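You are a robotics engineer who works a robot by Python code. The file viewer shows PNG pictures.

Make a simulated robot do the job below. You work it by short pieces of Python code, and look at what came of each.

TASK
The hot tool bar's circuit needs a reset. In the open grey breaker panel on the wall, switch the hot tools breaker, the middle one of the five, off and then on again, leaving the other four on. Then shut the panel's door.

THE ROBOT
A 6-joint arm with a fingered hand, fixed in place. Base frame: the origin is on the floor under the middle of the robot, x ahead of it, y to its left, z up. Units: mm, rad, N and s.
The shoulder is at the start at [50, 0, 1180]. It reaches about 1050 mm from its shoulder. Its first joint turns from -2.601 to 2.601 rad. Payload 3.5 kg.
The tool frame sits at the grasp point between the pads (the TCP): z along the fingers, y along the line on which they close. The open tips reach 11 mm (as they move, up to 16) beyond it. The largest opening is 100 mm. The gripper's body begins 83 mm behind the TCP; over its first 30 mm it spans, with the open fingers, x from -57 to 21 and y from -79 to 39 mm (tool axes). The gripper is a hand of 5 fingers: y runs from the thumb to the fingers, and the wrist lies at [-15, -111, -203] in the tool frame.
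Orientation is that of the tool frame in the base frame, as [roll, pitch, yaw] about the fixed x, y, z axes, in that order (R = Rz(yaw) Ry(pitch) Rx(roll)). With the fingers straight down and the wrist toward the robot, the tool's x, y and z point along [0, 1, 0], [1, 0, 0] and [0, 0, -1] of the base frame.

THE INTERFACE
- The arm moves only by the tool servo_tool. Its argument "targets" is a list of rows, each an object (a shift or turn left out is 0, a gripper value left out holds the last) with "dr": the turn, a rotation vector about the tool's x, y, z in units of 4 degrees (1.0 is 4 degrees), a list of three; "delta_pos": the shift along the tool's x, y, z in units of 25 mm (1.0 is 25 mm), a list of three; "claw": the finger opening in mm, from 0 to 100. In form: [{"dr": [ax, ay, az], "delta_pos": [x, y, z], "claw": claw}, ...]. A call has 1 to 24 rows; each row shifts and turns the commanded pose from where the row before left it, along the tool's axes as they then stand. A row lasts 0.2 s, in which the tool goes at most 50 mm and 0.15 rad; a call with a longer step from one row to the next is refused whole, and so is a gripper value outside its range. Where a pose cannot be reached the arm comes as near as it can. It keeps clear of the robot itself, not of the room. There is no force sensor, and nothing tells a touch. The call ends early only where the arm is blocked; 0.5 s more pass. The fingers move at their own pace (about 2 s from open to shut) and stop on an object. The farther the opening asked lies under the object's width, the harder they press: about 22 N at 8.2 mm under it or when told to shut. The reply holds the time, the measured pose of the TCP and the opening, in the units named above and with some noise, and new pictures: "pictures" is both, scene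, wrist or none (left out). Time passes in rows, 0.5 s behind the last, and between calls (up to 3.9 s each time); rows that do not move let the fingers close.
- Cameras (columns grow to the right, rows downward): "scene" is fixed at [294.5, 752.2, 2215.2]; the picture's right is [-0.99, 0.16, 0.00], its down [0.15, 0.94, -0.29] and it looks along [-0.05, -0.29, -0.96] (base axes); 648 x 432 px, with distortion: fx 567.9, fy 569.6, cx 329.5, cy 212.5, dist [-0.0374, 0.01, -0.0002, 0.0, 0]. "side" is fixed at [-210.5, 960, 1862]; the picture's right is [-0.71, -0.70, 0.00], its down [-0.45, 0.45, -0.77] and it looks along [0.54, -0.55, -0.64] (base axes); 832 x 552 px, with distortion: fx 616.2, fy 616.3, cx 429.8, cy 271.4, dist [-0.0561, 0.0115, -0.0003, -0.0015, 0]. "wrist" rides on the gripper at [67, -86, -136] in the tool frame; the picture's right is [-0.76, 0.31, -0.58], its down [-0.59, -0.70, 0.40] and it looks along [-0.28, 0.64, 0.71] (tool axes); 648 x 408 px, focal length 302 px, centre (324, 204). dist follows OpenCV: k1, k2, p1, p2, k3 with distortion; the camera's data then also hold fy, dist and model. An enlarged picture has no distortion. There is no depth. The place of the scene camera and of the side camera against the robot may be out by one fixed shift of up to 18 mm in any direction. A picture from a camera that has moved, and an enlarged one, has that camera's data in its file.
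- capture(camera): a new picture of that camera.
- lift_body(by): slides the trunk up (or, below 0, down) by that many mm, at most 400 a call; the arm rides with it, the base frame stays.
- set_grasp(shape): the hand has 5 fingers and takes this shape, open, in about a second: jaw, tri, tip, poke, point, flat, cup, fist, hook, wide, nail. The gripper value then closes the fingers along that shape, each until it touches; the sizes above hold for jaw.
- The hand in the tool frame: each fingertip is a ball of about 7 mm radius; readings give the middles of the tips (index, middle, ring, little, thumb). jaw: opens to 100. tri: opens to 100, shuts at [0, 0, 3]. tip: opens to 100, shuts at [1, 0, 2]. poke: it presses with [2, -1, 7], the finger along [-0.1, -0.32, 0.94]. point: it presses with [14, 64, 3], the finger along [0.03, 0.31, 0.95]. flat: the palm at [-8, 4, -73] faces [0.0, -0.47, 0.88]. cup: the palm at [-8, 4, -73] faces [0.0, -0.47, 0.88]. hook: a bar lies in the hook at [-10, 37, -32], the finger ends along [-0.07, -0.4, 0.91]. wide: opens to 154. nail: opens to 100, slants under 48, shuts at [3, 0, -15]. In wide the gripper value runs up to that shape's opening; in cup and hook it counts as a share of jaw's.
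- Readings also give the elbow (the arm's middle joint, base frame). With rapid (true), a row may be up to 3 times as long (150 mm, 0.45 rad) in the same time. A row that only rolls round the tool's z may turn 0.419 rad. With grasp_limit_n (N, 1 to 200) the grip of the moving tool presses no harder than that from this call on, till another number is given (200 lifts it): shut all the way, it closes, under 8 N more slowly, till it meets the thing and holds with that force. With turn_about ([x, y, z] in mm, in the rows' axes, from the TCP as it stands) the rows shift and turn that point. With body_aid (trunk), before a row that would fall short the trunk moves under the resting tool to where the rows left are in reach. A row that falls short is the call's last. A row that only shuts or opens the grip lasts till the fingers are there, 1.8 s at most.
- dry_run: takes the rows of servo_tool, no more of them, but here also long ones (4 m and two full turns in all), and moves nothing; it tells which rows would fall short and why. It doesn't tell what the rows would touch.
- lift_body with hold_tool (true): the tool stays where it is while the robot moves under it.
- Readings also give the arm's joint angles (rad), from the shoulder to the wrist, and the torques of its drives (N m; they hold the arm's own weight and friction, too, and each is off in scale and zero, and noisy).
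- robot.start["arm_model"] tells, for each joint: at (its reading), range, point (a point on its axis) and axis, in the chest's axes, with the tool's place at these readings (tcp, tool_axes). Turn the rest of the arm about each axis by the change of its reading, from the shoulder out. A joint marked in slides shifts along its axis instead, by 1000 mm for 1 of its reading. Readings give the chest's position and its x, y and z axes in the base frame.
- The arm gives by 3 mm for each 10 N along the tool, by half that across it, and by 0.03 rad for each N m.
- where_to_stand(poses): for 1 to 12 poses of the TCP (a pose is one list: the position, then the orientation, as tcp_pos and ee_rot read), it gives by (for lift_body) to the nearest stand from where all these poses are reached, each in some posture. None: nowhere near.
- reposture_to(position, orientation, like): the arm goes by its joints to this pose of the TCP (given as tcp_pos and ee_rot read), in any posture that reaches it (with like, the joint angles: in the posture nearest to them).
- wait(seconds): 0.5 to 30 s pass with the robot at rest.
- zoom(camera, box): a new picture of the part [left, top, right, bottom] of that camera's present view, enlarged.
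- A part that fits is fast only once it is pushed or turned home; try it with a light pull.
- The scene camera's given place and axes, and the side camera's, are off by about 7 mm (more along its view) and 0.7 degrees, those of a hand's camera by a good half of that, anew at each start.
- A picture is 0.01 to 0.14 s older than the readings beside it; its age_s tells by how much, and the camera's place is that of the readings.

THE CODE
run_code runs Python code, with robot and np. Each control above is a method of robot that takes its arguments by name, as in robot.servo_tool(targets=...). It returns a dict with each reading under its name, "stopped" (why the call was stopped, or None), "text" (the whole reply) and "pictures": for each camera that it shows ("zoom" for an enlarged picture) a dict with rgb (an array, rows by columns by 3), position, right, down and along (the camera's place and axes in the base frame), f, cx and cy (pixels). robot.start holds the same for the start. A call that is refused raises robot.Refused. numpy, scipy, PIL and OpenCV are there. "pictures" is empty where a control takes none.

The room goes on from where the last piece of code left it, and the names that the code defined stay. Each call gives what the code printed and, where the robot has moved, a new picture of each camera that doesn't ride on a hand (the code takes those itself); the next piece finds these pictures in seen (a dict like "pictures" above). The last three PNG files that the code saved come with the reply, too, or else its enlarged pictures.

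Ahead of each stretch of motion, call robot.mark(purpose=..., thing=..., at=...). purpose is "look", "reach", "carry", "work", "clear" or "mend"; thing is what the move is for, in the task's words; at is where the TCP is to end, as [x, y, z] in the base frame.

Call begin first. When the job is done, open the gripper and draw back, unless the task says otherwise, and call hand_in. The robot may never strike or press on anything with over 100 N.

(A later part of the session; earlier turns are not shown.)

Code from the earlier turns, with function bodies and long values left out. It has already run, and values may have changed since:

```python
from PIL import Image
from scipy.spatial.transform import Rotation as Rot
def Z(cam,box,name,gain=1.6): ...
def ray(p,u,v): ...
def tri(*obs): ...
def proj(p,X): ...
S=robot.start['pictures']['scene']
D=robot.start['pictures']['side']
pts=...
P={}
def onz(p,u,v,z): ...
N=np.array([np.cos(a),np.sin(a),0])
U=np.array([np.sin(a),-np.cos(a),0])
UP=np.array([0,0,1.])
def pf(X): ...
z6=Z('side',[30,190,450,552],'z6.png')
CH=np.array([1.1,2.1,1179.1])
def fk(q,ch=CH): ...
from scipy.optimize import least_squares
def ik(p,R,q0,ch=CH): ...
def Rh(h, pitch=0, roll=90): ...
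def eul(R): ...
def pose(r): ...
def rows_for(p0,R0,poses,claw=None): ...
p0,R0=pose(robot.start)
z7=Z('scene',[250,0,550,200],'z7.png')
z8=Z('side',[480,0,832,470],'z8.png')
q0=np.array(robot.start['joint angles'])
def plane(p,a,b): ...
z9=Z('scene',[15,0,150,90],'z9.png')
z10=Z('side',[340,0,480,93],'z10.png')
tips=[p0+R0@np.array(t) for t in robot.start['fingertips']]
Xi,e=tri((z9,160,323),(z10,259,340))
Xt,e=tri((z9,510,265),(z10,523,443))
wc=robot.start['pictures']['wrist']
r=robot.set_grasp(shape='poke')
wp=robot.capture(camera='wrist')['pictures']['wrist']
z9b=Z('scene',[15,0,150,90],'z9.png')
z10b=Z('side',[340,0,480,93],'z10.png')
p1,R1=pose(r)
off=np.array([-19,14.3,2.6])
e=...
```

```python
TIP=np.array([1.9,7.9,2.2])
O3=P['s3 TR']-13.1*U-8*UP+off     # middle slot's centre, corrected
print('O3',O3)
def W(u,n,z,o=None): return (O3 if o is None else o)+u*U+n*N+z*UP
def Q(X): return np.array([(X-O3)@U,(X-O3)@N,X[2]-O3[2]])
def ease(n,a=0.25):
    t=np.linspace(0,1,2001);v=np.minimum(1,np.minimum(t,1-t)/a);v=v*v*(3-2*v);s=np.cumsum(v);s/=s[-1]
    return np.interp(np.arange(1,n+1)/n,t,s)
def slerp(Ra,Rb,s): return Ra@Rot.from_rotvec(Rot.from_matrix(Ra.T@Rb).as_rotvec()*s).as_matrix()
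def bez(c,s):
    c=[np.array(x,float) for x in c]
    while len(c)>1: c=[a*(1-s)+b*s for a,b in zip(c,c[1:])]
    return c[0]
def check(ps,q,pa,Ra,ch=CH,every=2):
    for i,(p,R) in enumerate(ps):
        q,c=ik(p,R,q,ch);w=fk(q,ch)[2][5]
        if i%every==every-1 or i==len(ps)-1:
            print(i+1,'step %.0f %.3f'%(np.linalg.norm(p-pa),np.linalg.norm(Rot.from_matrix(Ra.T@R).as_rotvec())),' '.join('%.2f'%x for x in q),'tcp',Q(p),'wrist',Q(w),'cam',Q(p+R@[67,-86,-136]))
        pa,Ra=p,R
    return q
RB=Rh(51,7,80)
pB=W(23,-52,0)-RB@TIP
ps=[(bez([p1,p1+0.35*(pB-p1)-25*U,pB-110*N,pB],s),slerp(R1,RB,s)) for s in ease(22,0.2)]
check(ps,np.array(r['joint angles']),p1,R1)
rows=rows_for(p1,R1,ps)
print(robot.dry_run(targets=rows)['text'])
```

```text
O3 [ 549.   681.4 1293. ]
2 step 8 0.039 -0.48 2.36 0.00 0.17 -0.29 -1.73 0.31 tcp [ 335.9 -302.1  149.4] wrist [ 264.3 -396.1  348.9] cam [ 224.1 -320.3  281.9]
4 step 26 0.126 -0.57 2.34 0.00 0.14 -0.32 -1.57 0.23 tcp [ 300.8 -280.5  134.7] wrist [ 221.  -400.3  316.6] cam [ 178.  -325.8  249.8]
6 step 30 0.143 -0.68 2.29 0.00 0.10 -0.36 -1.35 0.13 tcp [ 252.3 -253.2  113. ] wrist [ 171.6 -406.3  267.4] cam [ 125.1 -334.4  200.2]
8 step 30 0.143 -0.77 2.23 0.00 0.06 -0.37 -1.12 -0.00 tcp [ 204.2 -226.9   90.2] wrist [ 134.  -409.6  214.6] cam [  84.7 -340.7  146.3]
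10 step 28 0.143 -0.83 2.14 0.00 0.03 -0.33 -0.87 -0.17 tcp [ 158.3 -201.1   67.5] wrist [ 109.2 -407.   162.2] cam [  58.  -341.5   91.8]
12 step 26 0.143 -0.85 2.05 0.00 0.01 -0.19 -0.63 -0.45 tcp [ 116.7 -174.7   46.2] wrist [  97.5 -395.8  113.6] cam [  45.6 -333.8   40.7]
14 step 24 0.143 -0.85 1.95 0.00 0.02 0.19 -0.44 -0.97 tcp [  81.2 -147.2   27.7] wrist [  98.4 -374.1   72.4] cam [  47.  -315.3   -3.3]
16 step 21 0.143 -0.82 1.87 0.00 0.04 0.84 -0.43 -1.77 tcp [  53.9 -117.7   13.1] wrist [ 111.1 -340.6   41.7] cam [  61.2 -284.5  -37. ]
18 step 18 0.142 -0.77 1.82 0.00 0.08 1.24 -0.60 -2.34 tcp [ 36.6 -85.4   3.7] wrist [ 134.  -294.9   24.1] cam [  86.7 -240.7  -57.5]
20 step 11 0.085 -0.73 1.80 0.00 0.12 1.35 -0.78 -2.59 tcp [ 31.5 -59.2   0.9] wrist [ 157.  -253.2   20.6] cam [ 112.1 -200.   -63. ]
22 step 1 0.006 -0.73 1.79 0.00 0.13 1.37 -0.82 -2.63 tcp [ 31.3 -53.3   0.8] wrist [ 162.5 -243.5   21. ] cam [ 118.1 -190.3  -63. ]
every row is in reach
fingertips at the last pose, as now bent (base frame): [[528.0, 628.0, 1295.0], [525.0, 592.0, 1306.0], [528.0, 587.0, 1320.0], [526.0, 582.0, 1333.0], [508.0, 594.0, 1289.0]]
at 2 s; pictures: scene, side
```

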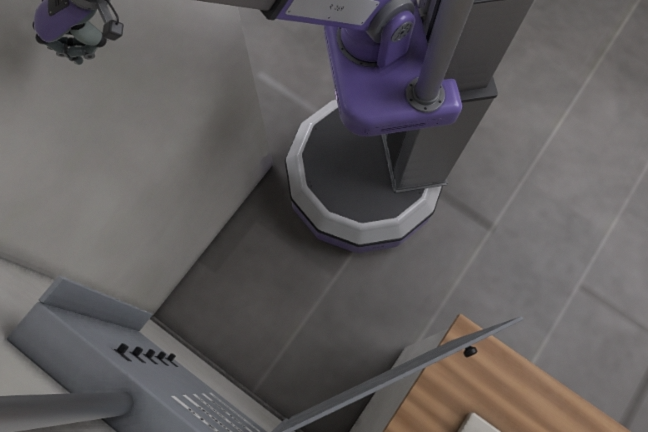

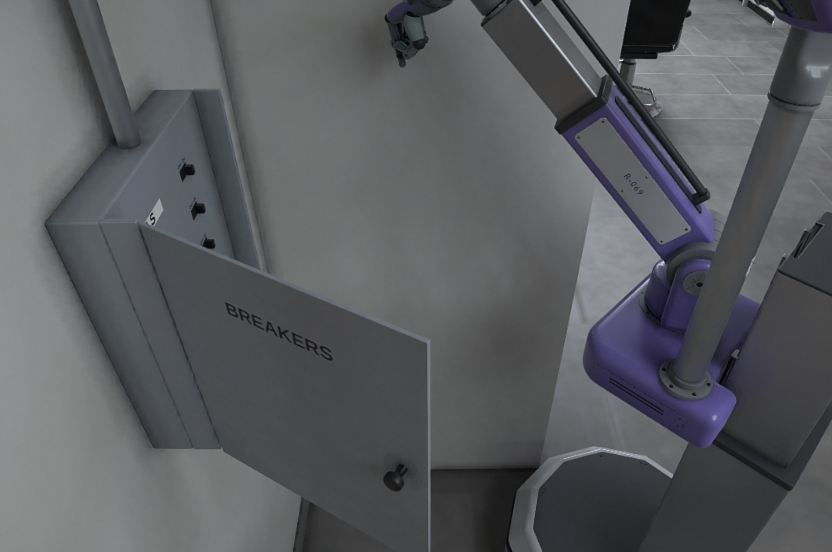

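```python
robot.mark(purpose='reach',thing='hot tools breaker',at=pB.round().tolist())
r=robot.servo_tool(targets=rows,pictures='wrist');print(r['text'])
cmd=(pB.copy(),RB.copy())
wB=r['pictures']['wrist'];Image.fromarray(np.clip(wB['rgb']*1.5,0,255).astype('uint8')).resize((1296,816),Image.LANCZOS).save('w2.png')
def tipw(r):
    p,R=pose(r);return p+R@np.array(r['fingertips'][0])
print('tip',tipw(r),Q(tipw(r)))
zs=Z('scene',[115,305,223,377],'zs.png')
zd=Z('side',[165,185,304,277],'zd.png')
```

```text
clock: 6.8
tcp_pos: [532.2, 621.1, 1295.0]
ee_rot: [2.163, 1.357, 3.042]
finger_gap: 0.1
shape: poke
fingertips: [[3.2, 1.8, -0.3], [-9.0, -12.2, -32.5], [-23.8, -17.0, -41.0], [-35.4, -15.9, -47.9], [6.8, -2.8, -39.1]]
joint angles: [-0.724, 1.796, 0.0, 0.126, 1.372, -0.819, -2.63]
joint torques: [-0.37, 21.53, -1.0, 4.89, 0.81, 0.51, -0.06]
elbow: [419.9, 328.5, 1294.5]
joints allow a turn about the tool's z of: [1.222, -1.396]
trunk travel left (down, up): [-675.0, 35.0]
chest position: [1.0, 1.7, 1181.1]
chest axes: [[1.0, 0.0, -0.0004], [0.0, 1.0, -0.0017], [0.0004, 0.0017, 1.0]]
tip [ 530.   622.1 1292.2] [ 28.2 -55.6  -0.7]
zs.png (436, 648, 3) 3360.6 1279.5 -545.0
zd.png (550, 832, 3) 3628.1 1573.3 515.1
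at 7 s; pictures: scene, side, w2.png, zs.png, zd.png
```

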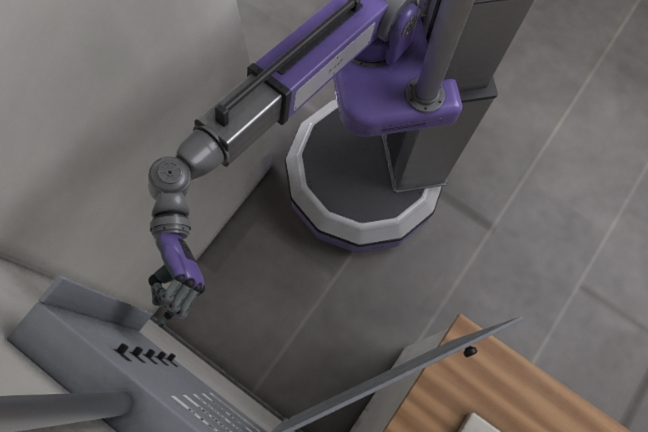

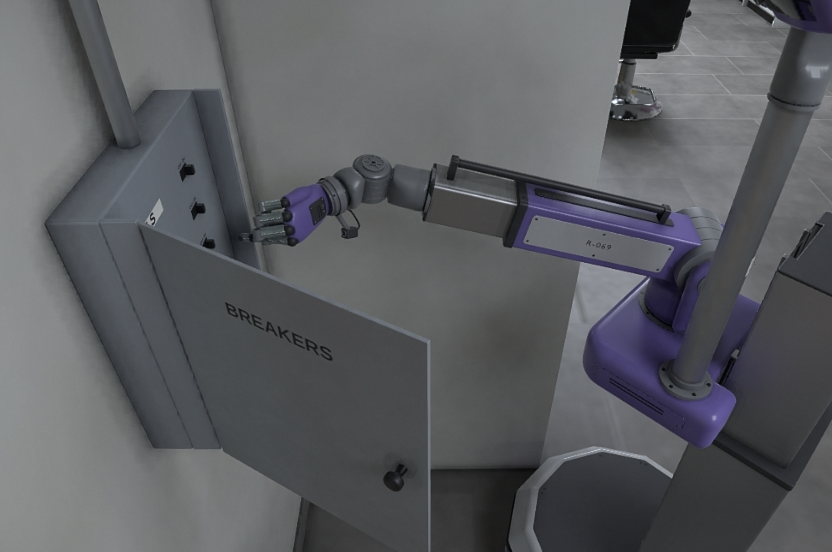

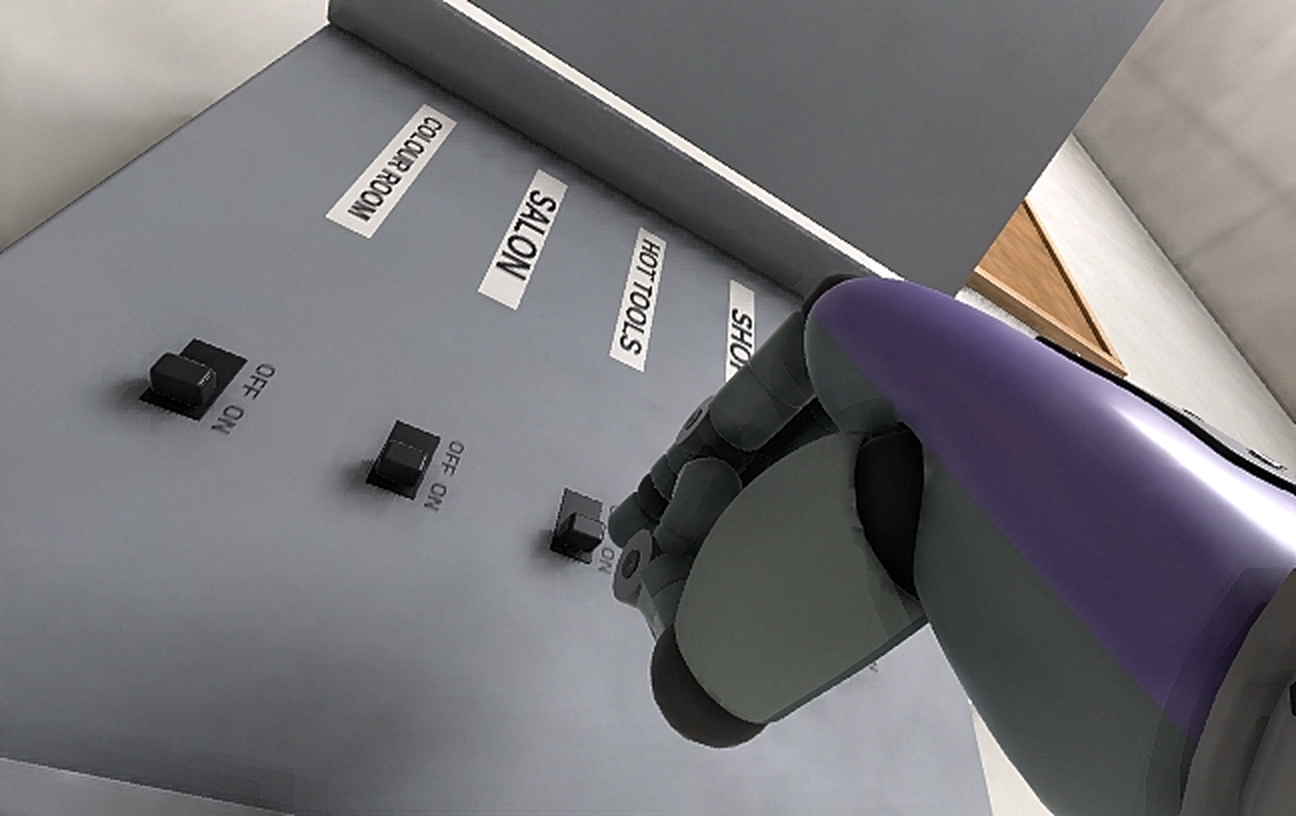

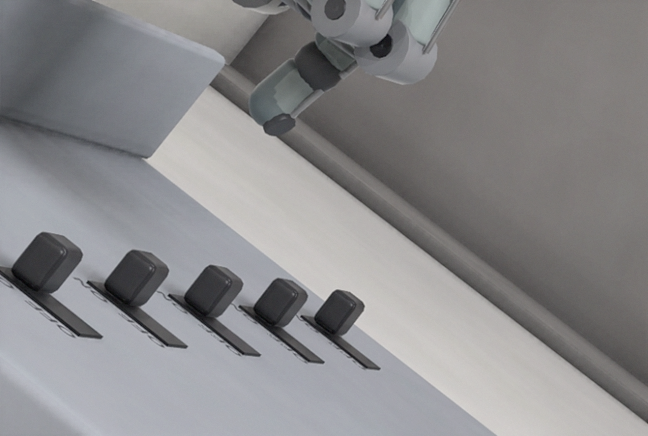

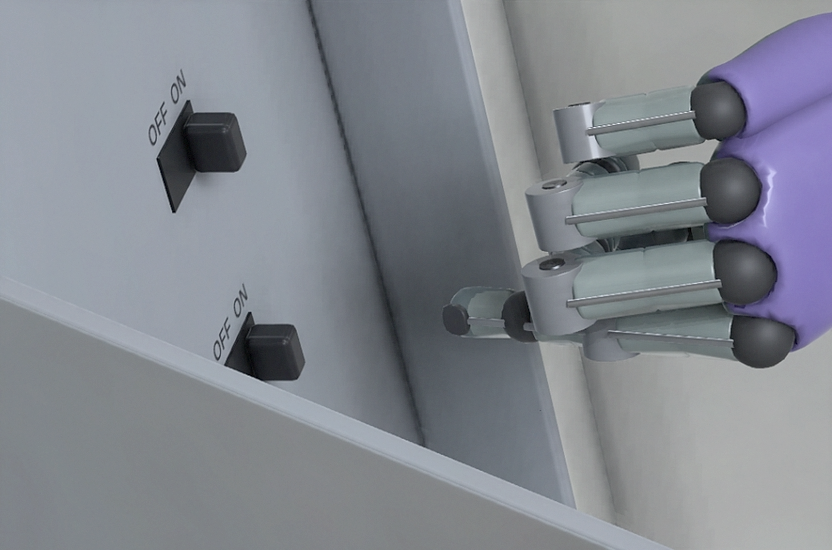

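```python
def crop(name,box,k,out):
    Image.open(name).crop(box).resize(((box[2]-box[0])*k,(box[3]-box[1])*k),Image.LANCZOS).save(out)
crop('zs.png',(150,40,350,370),4,'c1.png')
crop('zd.png',(200,260,550,400),4,'c2.png')
zw=Z('wrist',[170,190,340,297],'zw.png',gain=1.9)
```

```text
zw.png (408, 648, 3) 1151.0 587.0 53.4
at 7 s; pictures: c1.png, c2.png, zw.png
```

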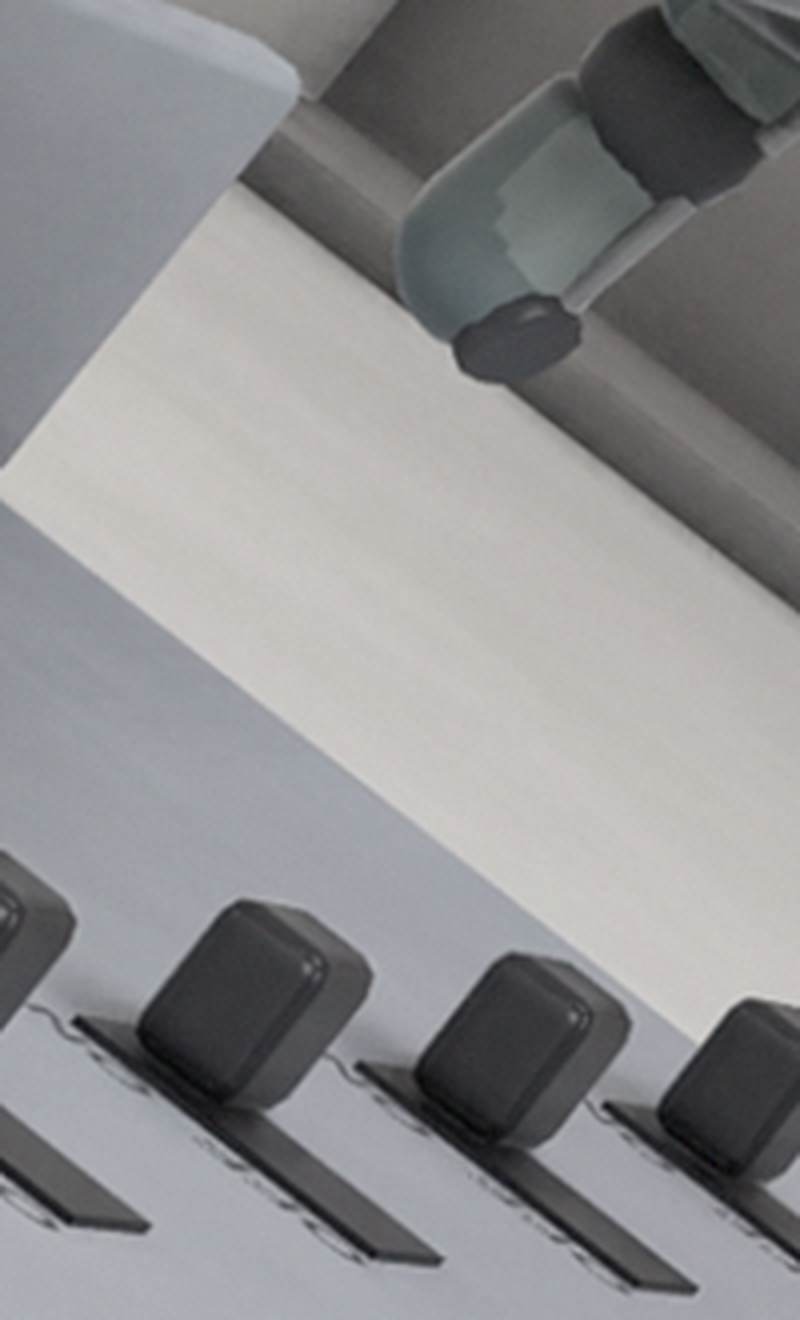

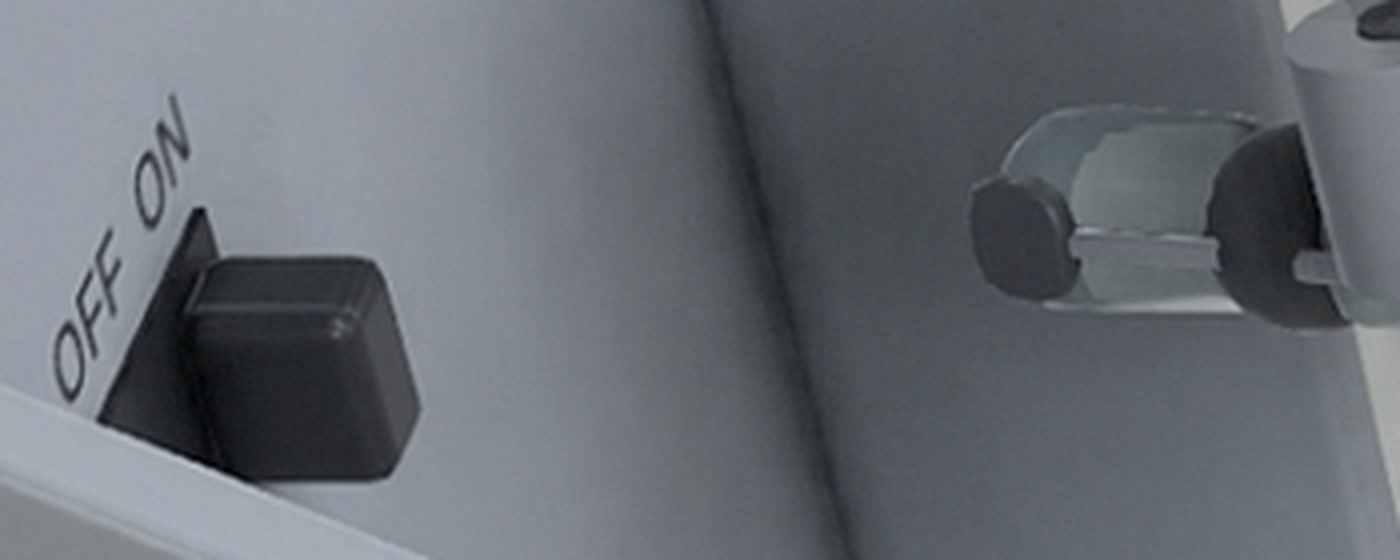

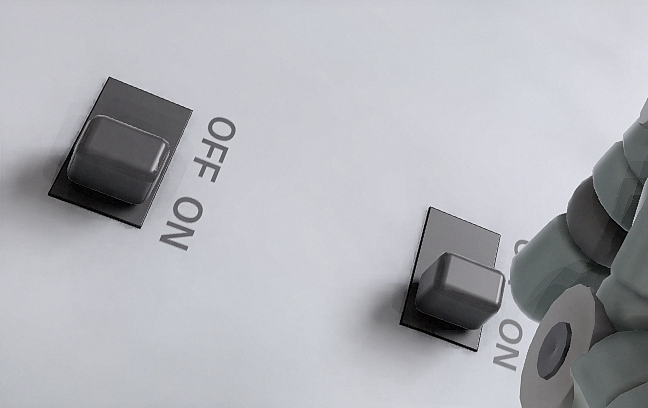

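```python
T,e=tri((zs,273,104.5),(zd,474.25,312.5));print('ball',T,e,'off',tipw(r)-T)
off2=tipw(r)-T
sTR,e=tri((zs,168.75,295),(zd,250,312.25));print(e)
sTL,e=tri((zs,243,353.75),(zd,224.75,365));print(e)
kn,e=tri((zs,228.25,281.75),(zd,285.75,341.5));print(e)
for k,X in (('sTR',sTR),('sTL',sTL),('knob corner',kn)): print(k,Q(X+off2))
# wrist PnP: object frame (u,n,z)
obj=[];img=[]
def addz(p,uv):
    return [(uv[0]-p['cx'])/p['f'],(uv[1]-p['cy'])/p['f']]
sp=66.3
for z0,c in ((0,[(430,207),(500,235),(477,351),(400,324)]),(-sp,[(110,77),(193,110),(140,228),(48,195)])):
    for (u,z),uv in zip([(-13,-8),(-13,8),(13,8),(13,-8)],c):
        obj.append([u,0,z0+z]);img.append(addz(zw,uv))
for (u,z),uv in zip([(-13,-8),(-13,8),(13,8),(13,-8)],[(196,339),(247,360),(197,419),(139,399)]):
    obj.append([u,0,-2*sp+z]);img.append(addz(wB,(uv[0]/2-.25,uv[1]/2-.25)))
obj=np.array(obj,float);img=np.array(img)
Rc=np.c_[zw['right'],zw['down'],zw['along']];Rp=np.c_[U,N,UP]
def res(x,free=True):
    R=Rot.from_rotvec(x[3:6]).as_matrix()@Rp
    X=(obj@R.T+x[:3]-zw['position'])@Rc
    return ((X[:,:2]/X[:,2:]-img)*302).ravel()
s=least_squares(res,np.r_[O3,0,0,0]);print(Q(s.x[:3]),np.degrees(s.x[3:]),np.round(s.fun,1))
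print('tip in wrist predicted',proj(zw,tipw(r)), 'dist',np.linalg.norm(tipw(r)-zw['position']))
Xw=s.x[:3];Rw=Rot.from_rotvec(s.x[3:6]).as_matrix()@Rp
def onface(p,uv,n=0):
    o,d=ray(p,*uv);t=((Xw+n*Rw[:,1]-o)@Rw[:,1])/(d@Rw[:,1]);return Rw.T@(o+t*d-Xw)
for uv in [(448,251),(506,272),(499,310),(438,288)]: print('knob front',onface(zw,uv,-12))
```

```text
ball [ 548.7  610.8 1288.4] [2.6614149856299862, 2.6614149856299605] off [-18.7  11.3   3.8]
[2.380086473091161, 2.3800864730908278]
[2.794013449570252, 2.794013449570049]
[2.360797161614701, 2.360797161614422]
sTR [15.  -2.2  9.7]
sTL [-11.3  -2.8  12.2]
knob corner [  5.  -13.6   7.5]
[5.8 3.5 2.5] [ 0.6 -0.1  0.7] [ 0.3  0.2  0.3  0.3 -0.1  0.1  0.2 -0.1 -0.3  0.  -0.3  0.2 -0.2 -0.3 -0.1 -0.5 -0.9 -0.2 -0.  -0.   0.8  0.6  0.3 -0.3]
tip in wrist predicted [567.5 247.6] dist 173.43122000082175
knob front [  1.9 -12.   -6. ]
knob front [  1.5 -12.    6.2]
knob front [  9.5 -12.    6.4]
knob front [  9.8 -12.   -6.2]
at 7 s; pictures: none, as the robot has not moved
```

```python
O3=O3+1.9*U-2.0*N+1.7*UP
print('cmd',cmd[0],'meas',r['tcp_pos'],'tip',Q(tipw(r)))
def shift(ds,**kw):
    # ds: list of cumulative base-frame shifts from the present commanded pose
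    global cmd,r
    ps=[(cmd[0]+d,cmd[1]) for d in ds]
    r=robot.servo_tool(targets=rows_for(*cmd,ps),**kw);cmd=ps[-1]
    print(r['stopped'],'clock',r['clock'],'tcp',r['tcp_pos'],'err(u,n,z)',Q(np.array(r['tcp_pos']))-Q(cmd[0]),'tip',Q(tipw(r)),'finger',r['fingertips'][0],'torq',r['joint torques'])
def look3():
    global zs,zd,zw
    zs=Z('scene',[105,318,195,378],'zs.png');zd=Z('side',[165,195,285,275],'zd.png');zw=Z('wrist',[200,170,400,296],'zw.png',gain=1.9)
d=W(22.5,-10,0)-tipw(r)
robot.mark(purpose='reach',thing='hot tools breaker',at=(cmd[0]+d).round().tolist())
lat=d-(d@N)*N
shift([(d@N)*N*s+lat*min(1,s*1.6) for s in ease(6,0.4)])
look3()
```

```text
cmd [ 533.8  621.5 1293.7] meas [532.2, 621.1, 1295.0] tip [ 26.3 -53.6  -2.4]
None clock 8.3 tcp [560.6, 657.0, 1296.5] err(u,n,z) [-2.1  0.5  0.3] tip [21.3 -8.1 -0.9] finger [3.2, 1.8, -0.3] torq [-0.54, 22.29, -0.94, 4.01, 0.88, 0.59, -0.12]
zs.png (436, 648, 3) 4024.1 1604.5 -745.9
zd.png (550, 832, 3) 4200.0 1820.8 525.1
zw.png (408, 648, 3) 977.8 401.7 110.1
at 8 s; pictures: scene, side, zs.png, zd.png, zw.png
```

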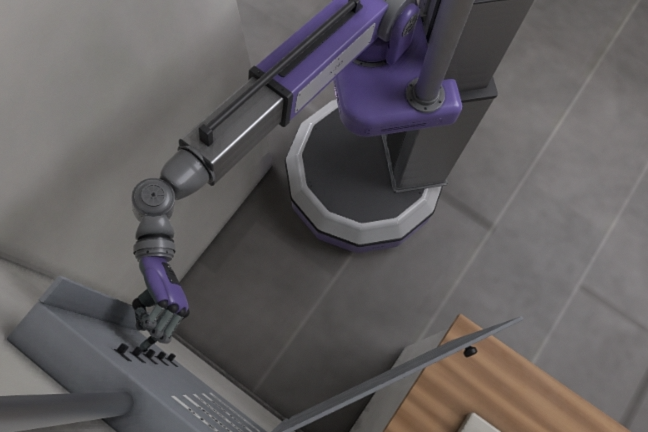

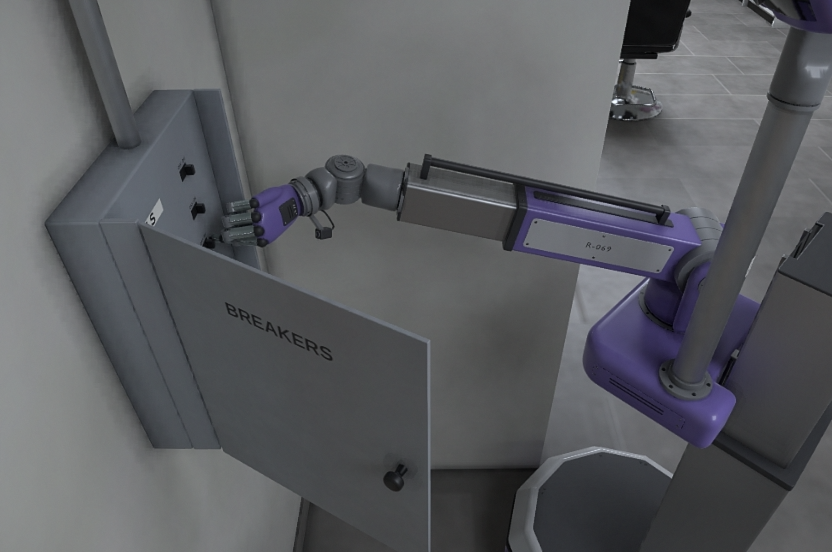

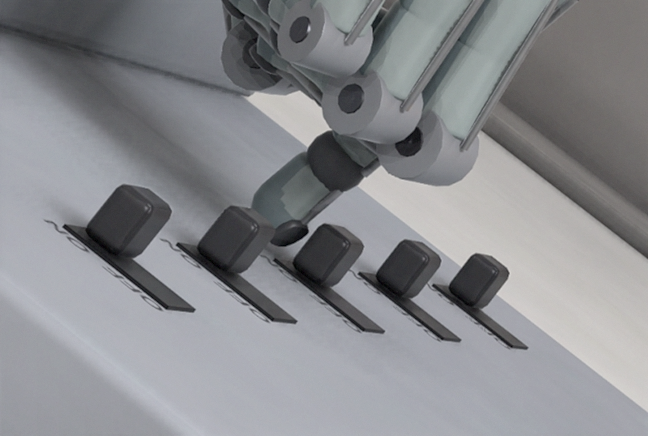

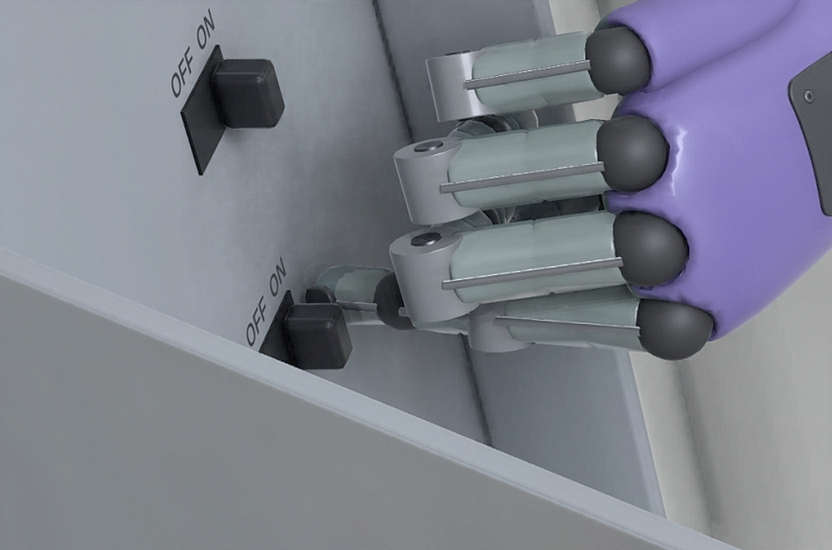

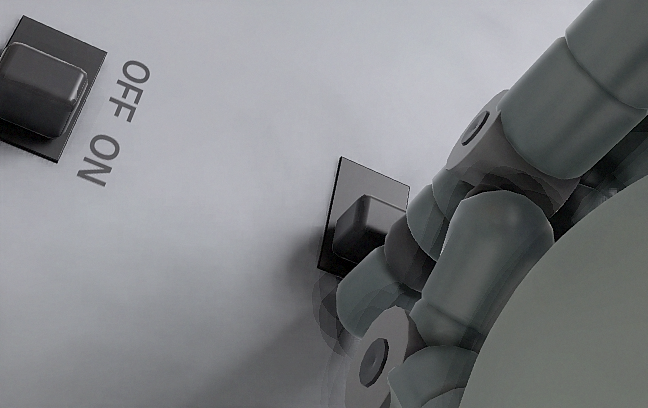

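```python
T,e=tri((zs,280,207),(zd,341,294));print('ball by cameras',Q(T+off2),e)
d=-17*U
robot.mark(purpose='work',thing='hot tools breaker: switch off',at=(cmd[0]+d).round().tolist())
shift([d*s for s in ease(6,0.3)],pictures='none')
look3()
```

```text
ball by cameras [21.7 -8.3  0.6] [2.1329619343234705, 2.1329619343236415]
None clock 9.9 tcp [547.9, 666.3, 1298.2] err(u,n,z) [-0.6 -1.8  2. ] tip [  7.9 -10.9   1.4] finger [2.3, -0.2, -1.1] torq [-2.48, 22.15, -1.01, 3.59, 0.89, -0.04, 0.07]
zs.png (436, 648, 3) 4024.1 1604.5 -745.9
zd.png (550, 832, 3) 4200.0 1820.8 525.1
zw.png (408, 648, 3) 977.8 401.7 110.1
at 10 s; pictures: scene, side, zs.png, zd.png, zw.png
```

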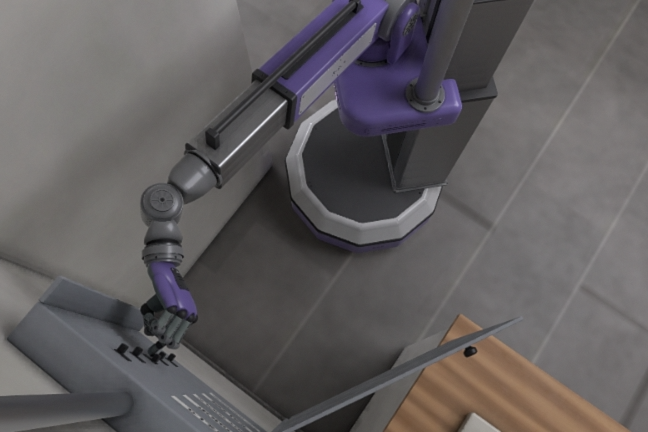

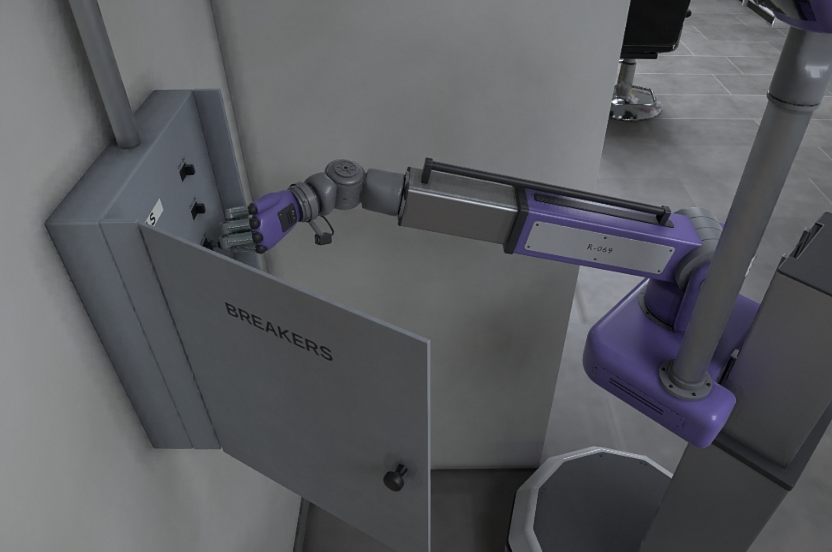

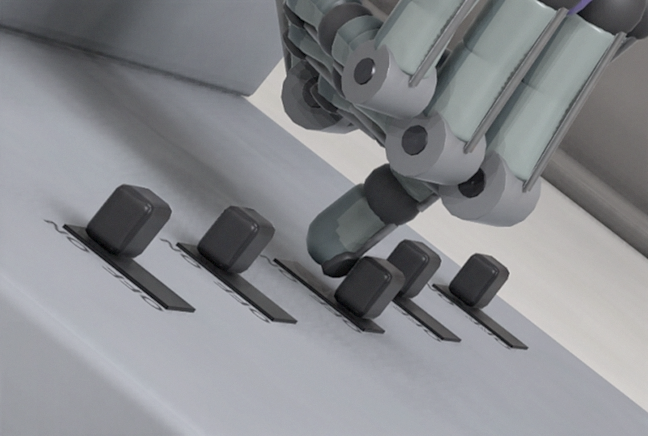

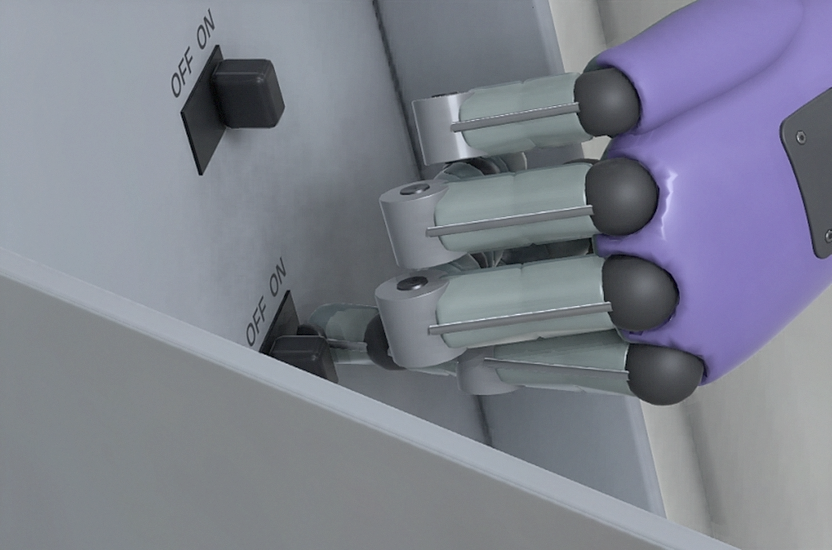

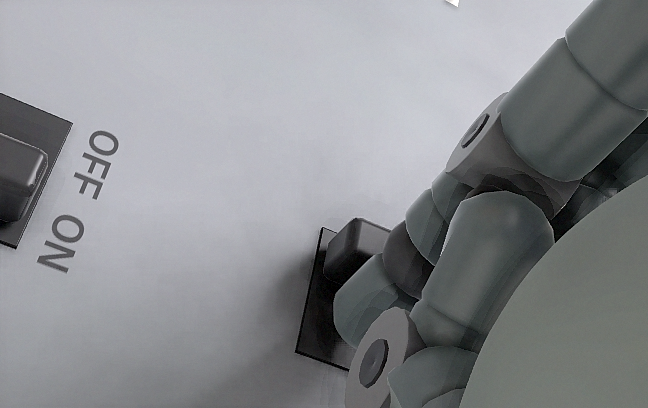

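```python
from scipy.interpolate import CubicSpline
def spline(pts,ss):
    pts=np.array(pts,float);L=np.r_[0,np.cumsum(np.linalg.norm(np.diff(pts,axis=0),axis=1))]
    return CubicSpline(L/L[-1],pts,bc_type='natural')(ss)
way=spline([(4.7,-8.5),(7.5,-15),(5.5,-24),(-6,-28),(-19,-25),(-22,-17),(-21.5,-8.8)],ease(9,0.25))
ds=[(u-4.7)*U+(n+8.5)*N for u,n in way]
robot.mark(purpose='reach',thing='hot tools breaker: its off side',at=(cmd[0]+ds[-1]).round().tolist())
shift(ds)
look3()
```

```text
None clock 12.0 tcp [528.9, 685.9, 1298.1] err(u,n,z) [-1.7 -0.9  1.9] tip [-20.  -10.4  -0.8] finger [4.5, 0.0, -0.9] torq [-0.77, 22.47, -0.99, 4.5, 0.84, 0.63, -0.1]
zs.png (436, 648, 3) 4024.1 1604.5 -745.9
zd.png (550, 832, 3) 4200.0 1820.8 525.1
zw.png (408, 648, 3) 977.8 401.7 110.1
at 12 s; pictures: scene, side, zs.png, zd.png, zw.png
```

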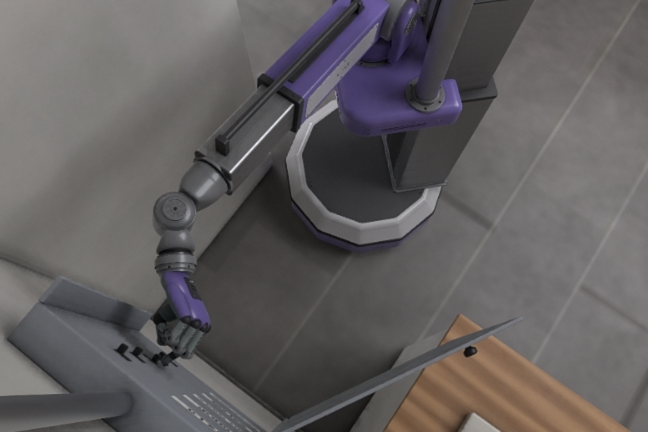

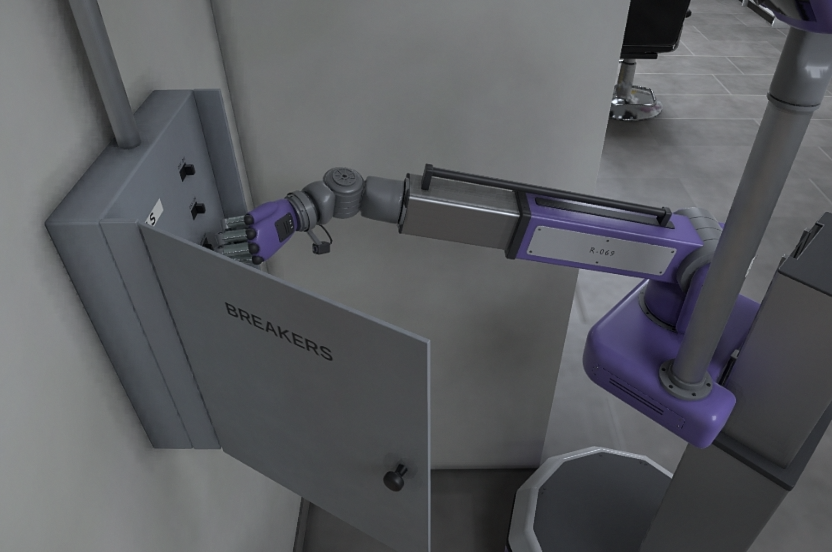

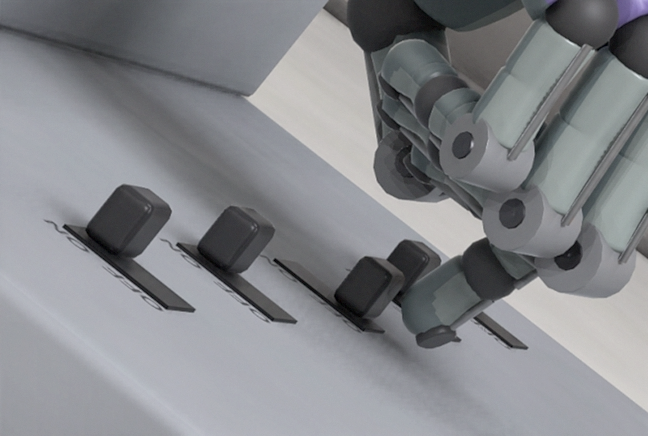

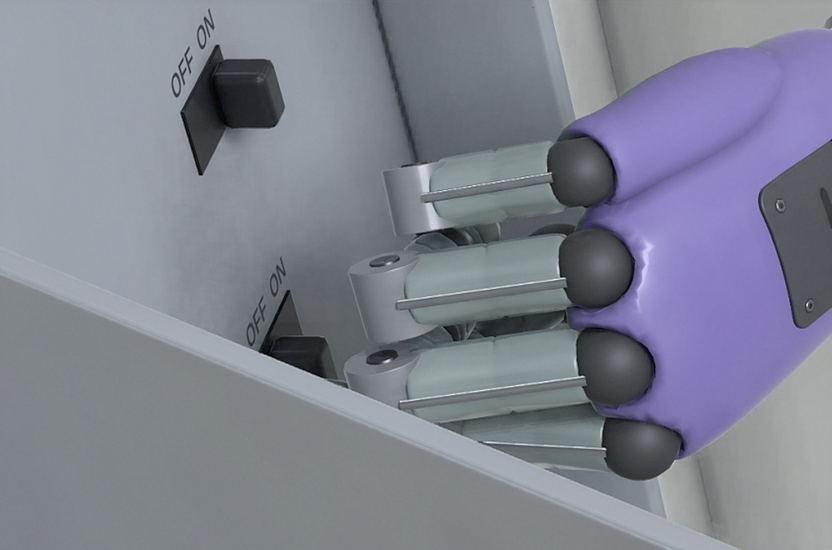

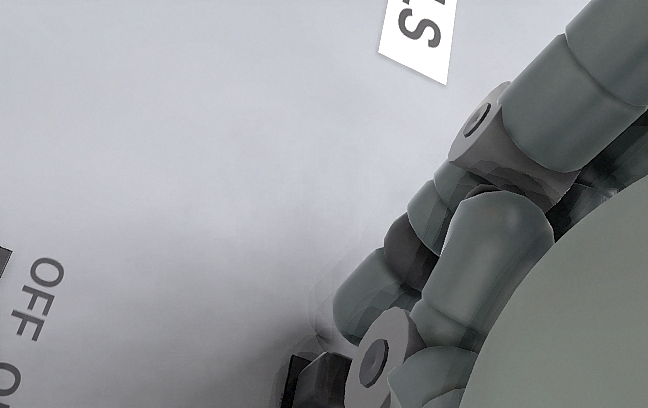

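```python
print('ball by scene',Q(onz(zs,431,311,O3[2]-off2[2]-0.5)+off2))
d=19*U+0.6*N
robot.mark(purpose='work',thing='hot tools breaker: switch on',at=(cmd[0]+d).round().tolist())
shift([d*s for s in ease(6,0.3)])
look3()
```

```text
ball by scene [-21.   -8.6  -0.5]
None clock 13.6 tcp [542.4, 671.7, 1298.5] err(u,n,z) [-1.2 -2.1  2.3] tip [ -3.6 -10.6   2.5] finger [2.1, 3.6, -0.5] torq [0.31, 22.75, -0.99, 4.04, 0.68, 0.78, -0.06]
zs.png (436, 648, 3) 4024.1 1604.5 -745.9
zd.png (550, 832, 3) 4200.0 1820.8 525.1
zw.png (408, 648, 3) 977.8 401.7 110.1
at 14 s; pictures: scene, side, zs.png, zd.png, zw.png
```

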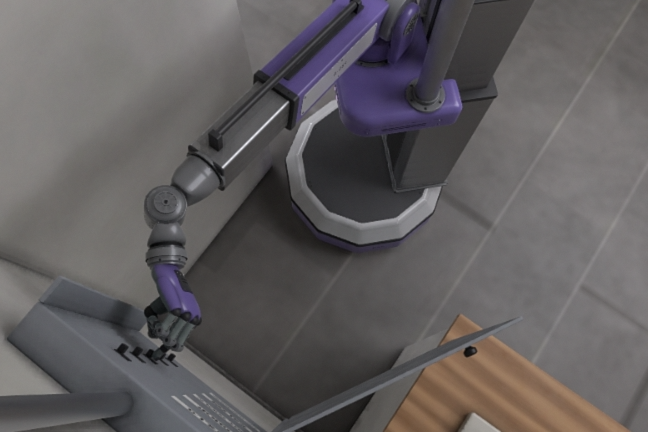

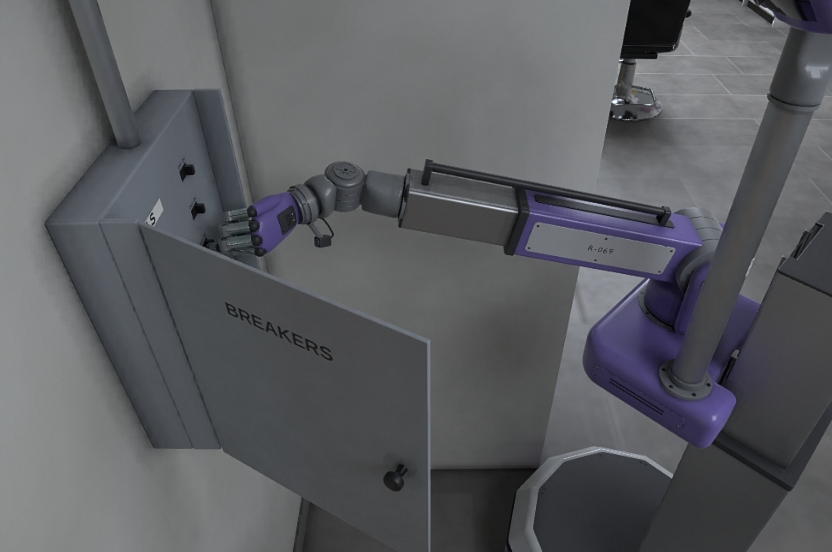

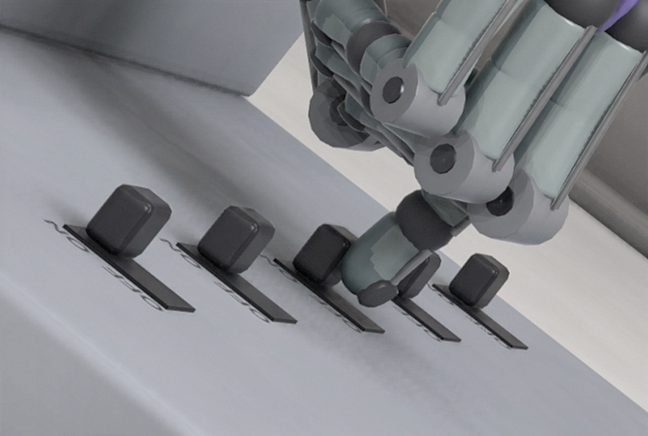

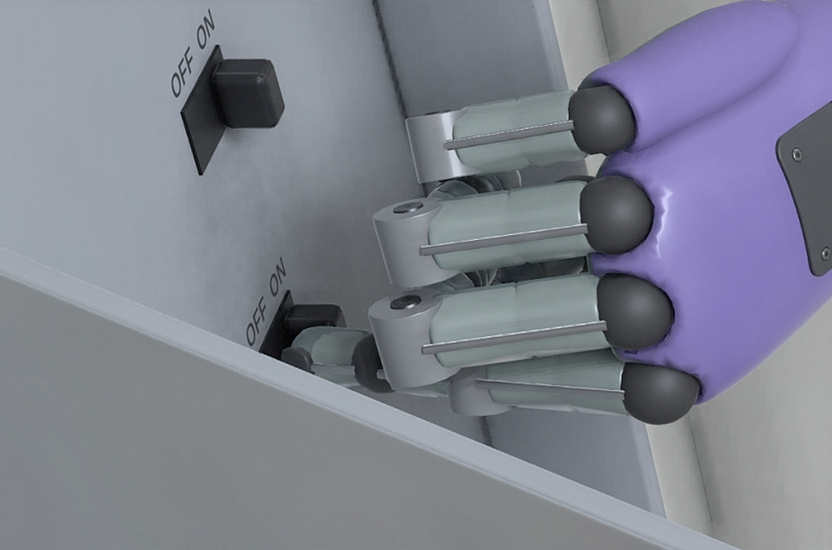

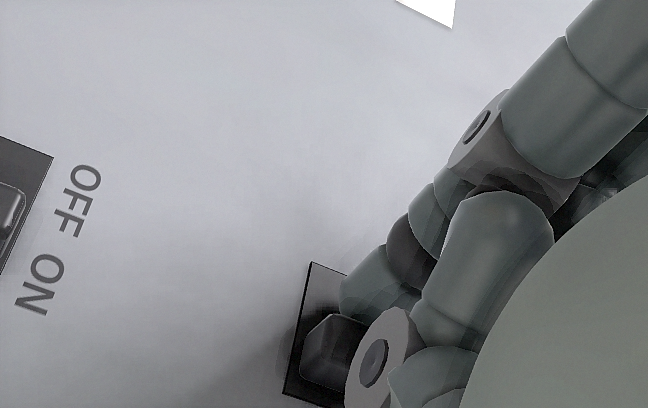

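```python
h1=Z('scene',[235,380,313,432],'h1.png')
h2=Z('side',[90,195,190,261],'h2.png')
h3=Z('scene',[450,300,540,365],'h3.png')
```

```text
h1.png (436, 648, 3) 4683.3 784.4 -1381.6
h2.png (550, 832, 3) 4957.0 2773.7 628.9
h3.png (436, 648, 3) 3766.2 -780.1 -579.9
at 14 s; pictures: h1.png, h2.png, h3.png
```

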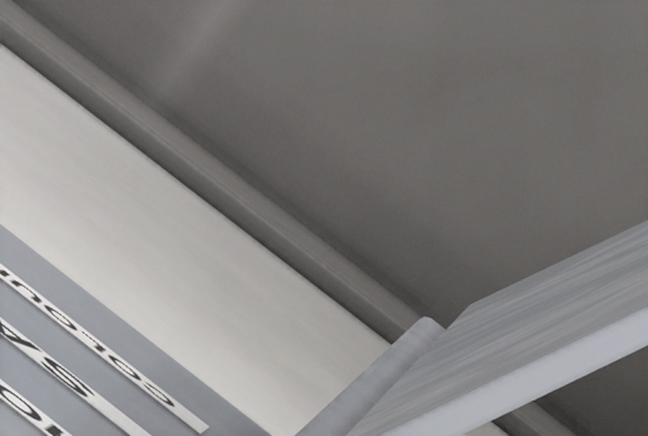

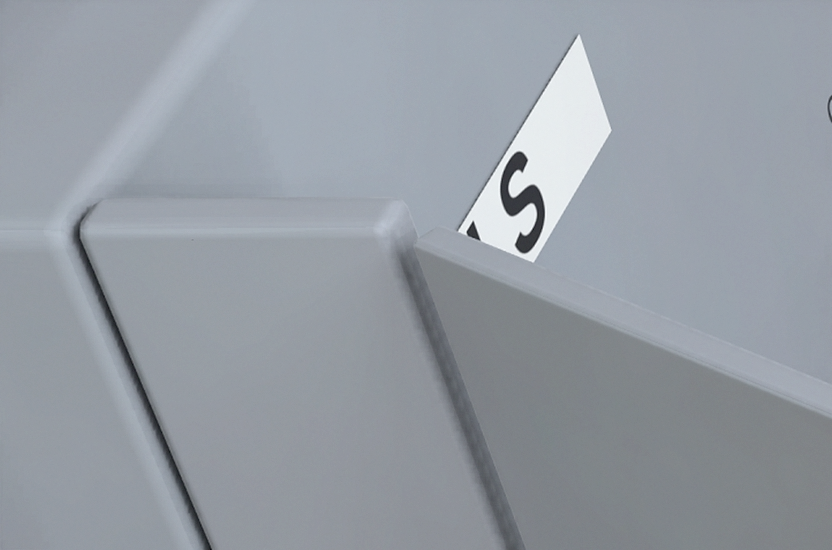

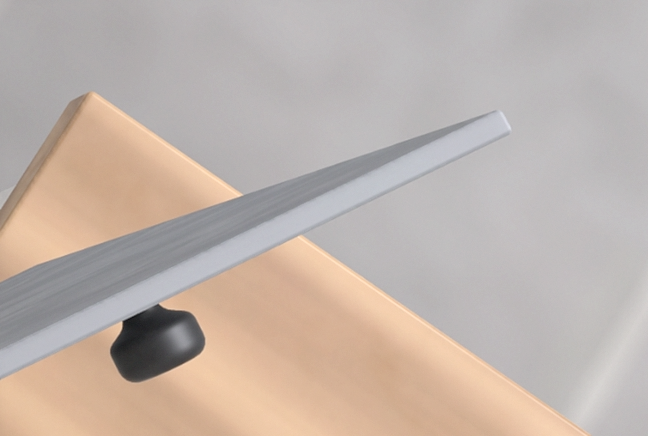

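```python
def camobs(p,uv): 
    o,d=ray(p,*uv);return d
zsA=dict(S,f=3360.6,cx=1279.5,cy=-545.0,dist=None);zsA.pop('fy');zdA=dict(D,f=3628.1,cx=1573.3,cy=515.1,dist=None);zdA.pop('fy')
known=[(tips[0],camobs(z9,(160,323)),camobs(z10,(259,340))),(tips[4],camobs(z9,(510,265)),camobs(z10,(523,443))),
 (np.array([530,622.1,1292.2]),camobs(zsA,(273,104.5)),camobs(zdA,(474.25,312.5))),
 (W(21.3,-8.5,0),camobs(zs,(280,207)),camobs(zd,(341,294)))]
free={k:(camobs(o[0][0],o[0][1:]),camobs(o[1][0],o[1][1:])) for k,o in pts.items() if k!='door top hinge'}
free['door top out']=(camobs(h3,(511,133)),camobs(z6,(657,228)))
free['disc']=(camobs(z7,(326,73)),camobs(z8,(634,332)))
def cams(x):
    return [(S['position']+x[0:3]+x[3:6],Rot.from_rotvec(np.radians(x[6:9])).as_matrix()),(D['position']+x[0:3]+x[9:12],Rot.from_rotvec(np.radians(x[12:15])).as_matrix())]
def tri2(x,ds):
    A=np.zeros((3,3));b=np.zeros(3);rs=[(o,R@d) for (o,R),d in zip(cams(x),ds)]
    for o,d in rs: M=np.eye(3)-np.outer(d,d);A+=M;b+=M@o
    X=np.linalg.solve(A,b);n=np.cross(rs[0][1],rs[1][1]);return X,(rs[0][0]-rs[1][0])@n/np.linalg.norm(n)
def resid(x):
    out=[x[0:3]/10,x[3:6]/5,x[6:9]/.45,x[9:12]/5,x[12:15]/.45]
    for X,a,b in known:
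        for (o,R),d in zip(cams(x),(a,b)): out.append(np.cross(X-o,R@d)/1.0)
    F={}
    for k,ds in free.items():
        F[k],e=tri2(x,ds);out.append([e/(3 if k in('disc','knob') else 1.0)])
    out.append((F['s1 TR']-F['s3 TR'])[:2]/.4)
    out.append([(F['box top far front'][2]-F['door top out'][2])/1.5,(F['box top far front'][2]-F['box top far back'][2])/1,(F['s1 TL'][2]+7.5-F['label1 TR'][2])/50])
    out.append([(F['disc'][2]-1179.5)/3,((F['disc'][:2]-[50.6,.7])@[.896,.444])/3])
    # vertical door edges as seen by the side camera
    R=cams(x)[1][1]
    for a,b in (((661,230),(661,545)),):
        n=np.cross(R@camobs(z6,a),R@camobs(z6,b));out.append([np.degrees(n[2]/np.linalg.norm(n))/.2])
    return np.concatenate([np.ravel(o) for o in out])
sol=least_squares(resid,np.zeros(15));xc=sol.x;print(xc,sol.cost,np.abs(sol.fun).max())
F={k:tri2(xc,ds)[0] for k,ds in free.items()}
for k,X in F.items(): print(k,X,Q(X))
def fix(p,i):
    o,R=cams(xc)[i];q=dict(p);q['position']=o
    for k in('right','down','along'): q[k]=R@p[k]
    return q
ZT=F['box top far front'][2]
for k,p,uv in [('hinge outer',fix(h2,1),(417,245)),('hinge inner',fix(h2,1),(435,227)),('lflange front outer',fix(h2,1),(388,236)),('lflange back outer',fix(h2,1),(80,234)),('edge outer',fix(h3,0),(512,133)),('edge inner',fix(h3,0),(500,109)),('outer face pt',fix(h1,0),(463,436))]:
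    X=onz(p,*uv,ZT);print(k,X,Q(X))
n1,c1=plane(fix(z7,0),(380,200),(447,0));n2,c2=plane(fix(z8,1),(624,430),(750,118))
print('mast',[np.linalg.solve([n1[:2],n2[:2]],[c1-n1[2]*z,c2-n2[2]*z]) for z in (1100,1300,1500)])
```

```text
[-9.7  5.4  0.6 -1.4 -0.5  2.9  0.3  0.5 -0.1 -1.1  1.9 -2.8  0.1 -0.   0.2] 4.3914780573599685 1.0700708375888621
box top far front [ 624.5  604.2 1500. ] [106.1   0.1 205.3]
box top far back [ 666.4  643.9 1499.4] [108.1  57.7 204.7]
flange top front [ 598.9  573.6 1499.5] [109.4 -39.7 204.8]
s1 TL [ 539.7  687.4 1432.4] [-12.6  -0.3 137.8]
s1 BL [ 539.4  687.3 1416.9] [-12.8  -0.6 122.3]
s1 TR [ 558.2  669.1 1432.1] [ 13.4  -0.3 137.4]
s2 TL [ 540.   687.3 1367.5] [-12.4  -0.1  72.8]
s2 BL [ 539.3  687.4 1352.1] [-12.9  -0.5  57.5]
s2 TR [ 558.2  668.9 1367.1] [13.5 -0.4 72.5]
s3 TR [ 558.4  669.  1301.8] [13.5 -0.3  7.1]
k1 front top left [ 541.4  668.1 1432. ] [  2.1 -12.8 137.4]
k2 front top left [ 541.4  668.2 1367.5] [  2.  -12.7  72.9]
k3 front top left [ 541.4  668.3 1303. ] [  1.9 -12.7   8.4]
label1 TR [ 483.9  742.3 1440. ] [-90.9  -0.4 145.3]
door top out [  23.8  722.6 1500.1] [-404.7 -337.5  205.5]
knob [  47.4  748.3 1300.1] [-406.  -302.6    5.4]
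disc [   8.9   81.1 1180.4] [  35.1 -804.7 -114.2]
hinge outer [ 351.5  811.9 1500. ] [-234.1  -43.8  205.3]
hinge inner [ 353.7  808.5 1500. ] [-230.1  -44.7  205.3]
lflange front outer [ 356.   813.5 1500. ] [-232.1  -39.4  205.3]
lflange back outer [ 384.2  840.7 1500. ] [-231.1   -0.3  205.3]
edge outer [  23.6  722.7 1500. ] [-404.9 -337.5  205.3]
edge inner [  24.7  718.  1500. ] [-400.9 -340.1  205.3]
outer face pt [ 331.6  806.5 1500. ] [-244.5  -61.6  205.3]
mast [array([-47.7, 166.8]), array([-47.2, 164.4]), array([-46.7, 162. ])]
at 14 s; pictures: none, as the robot has not moved
```

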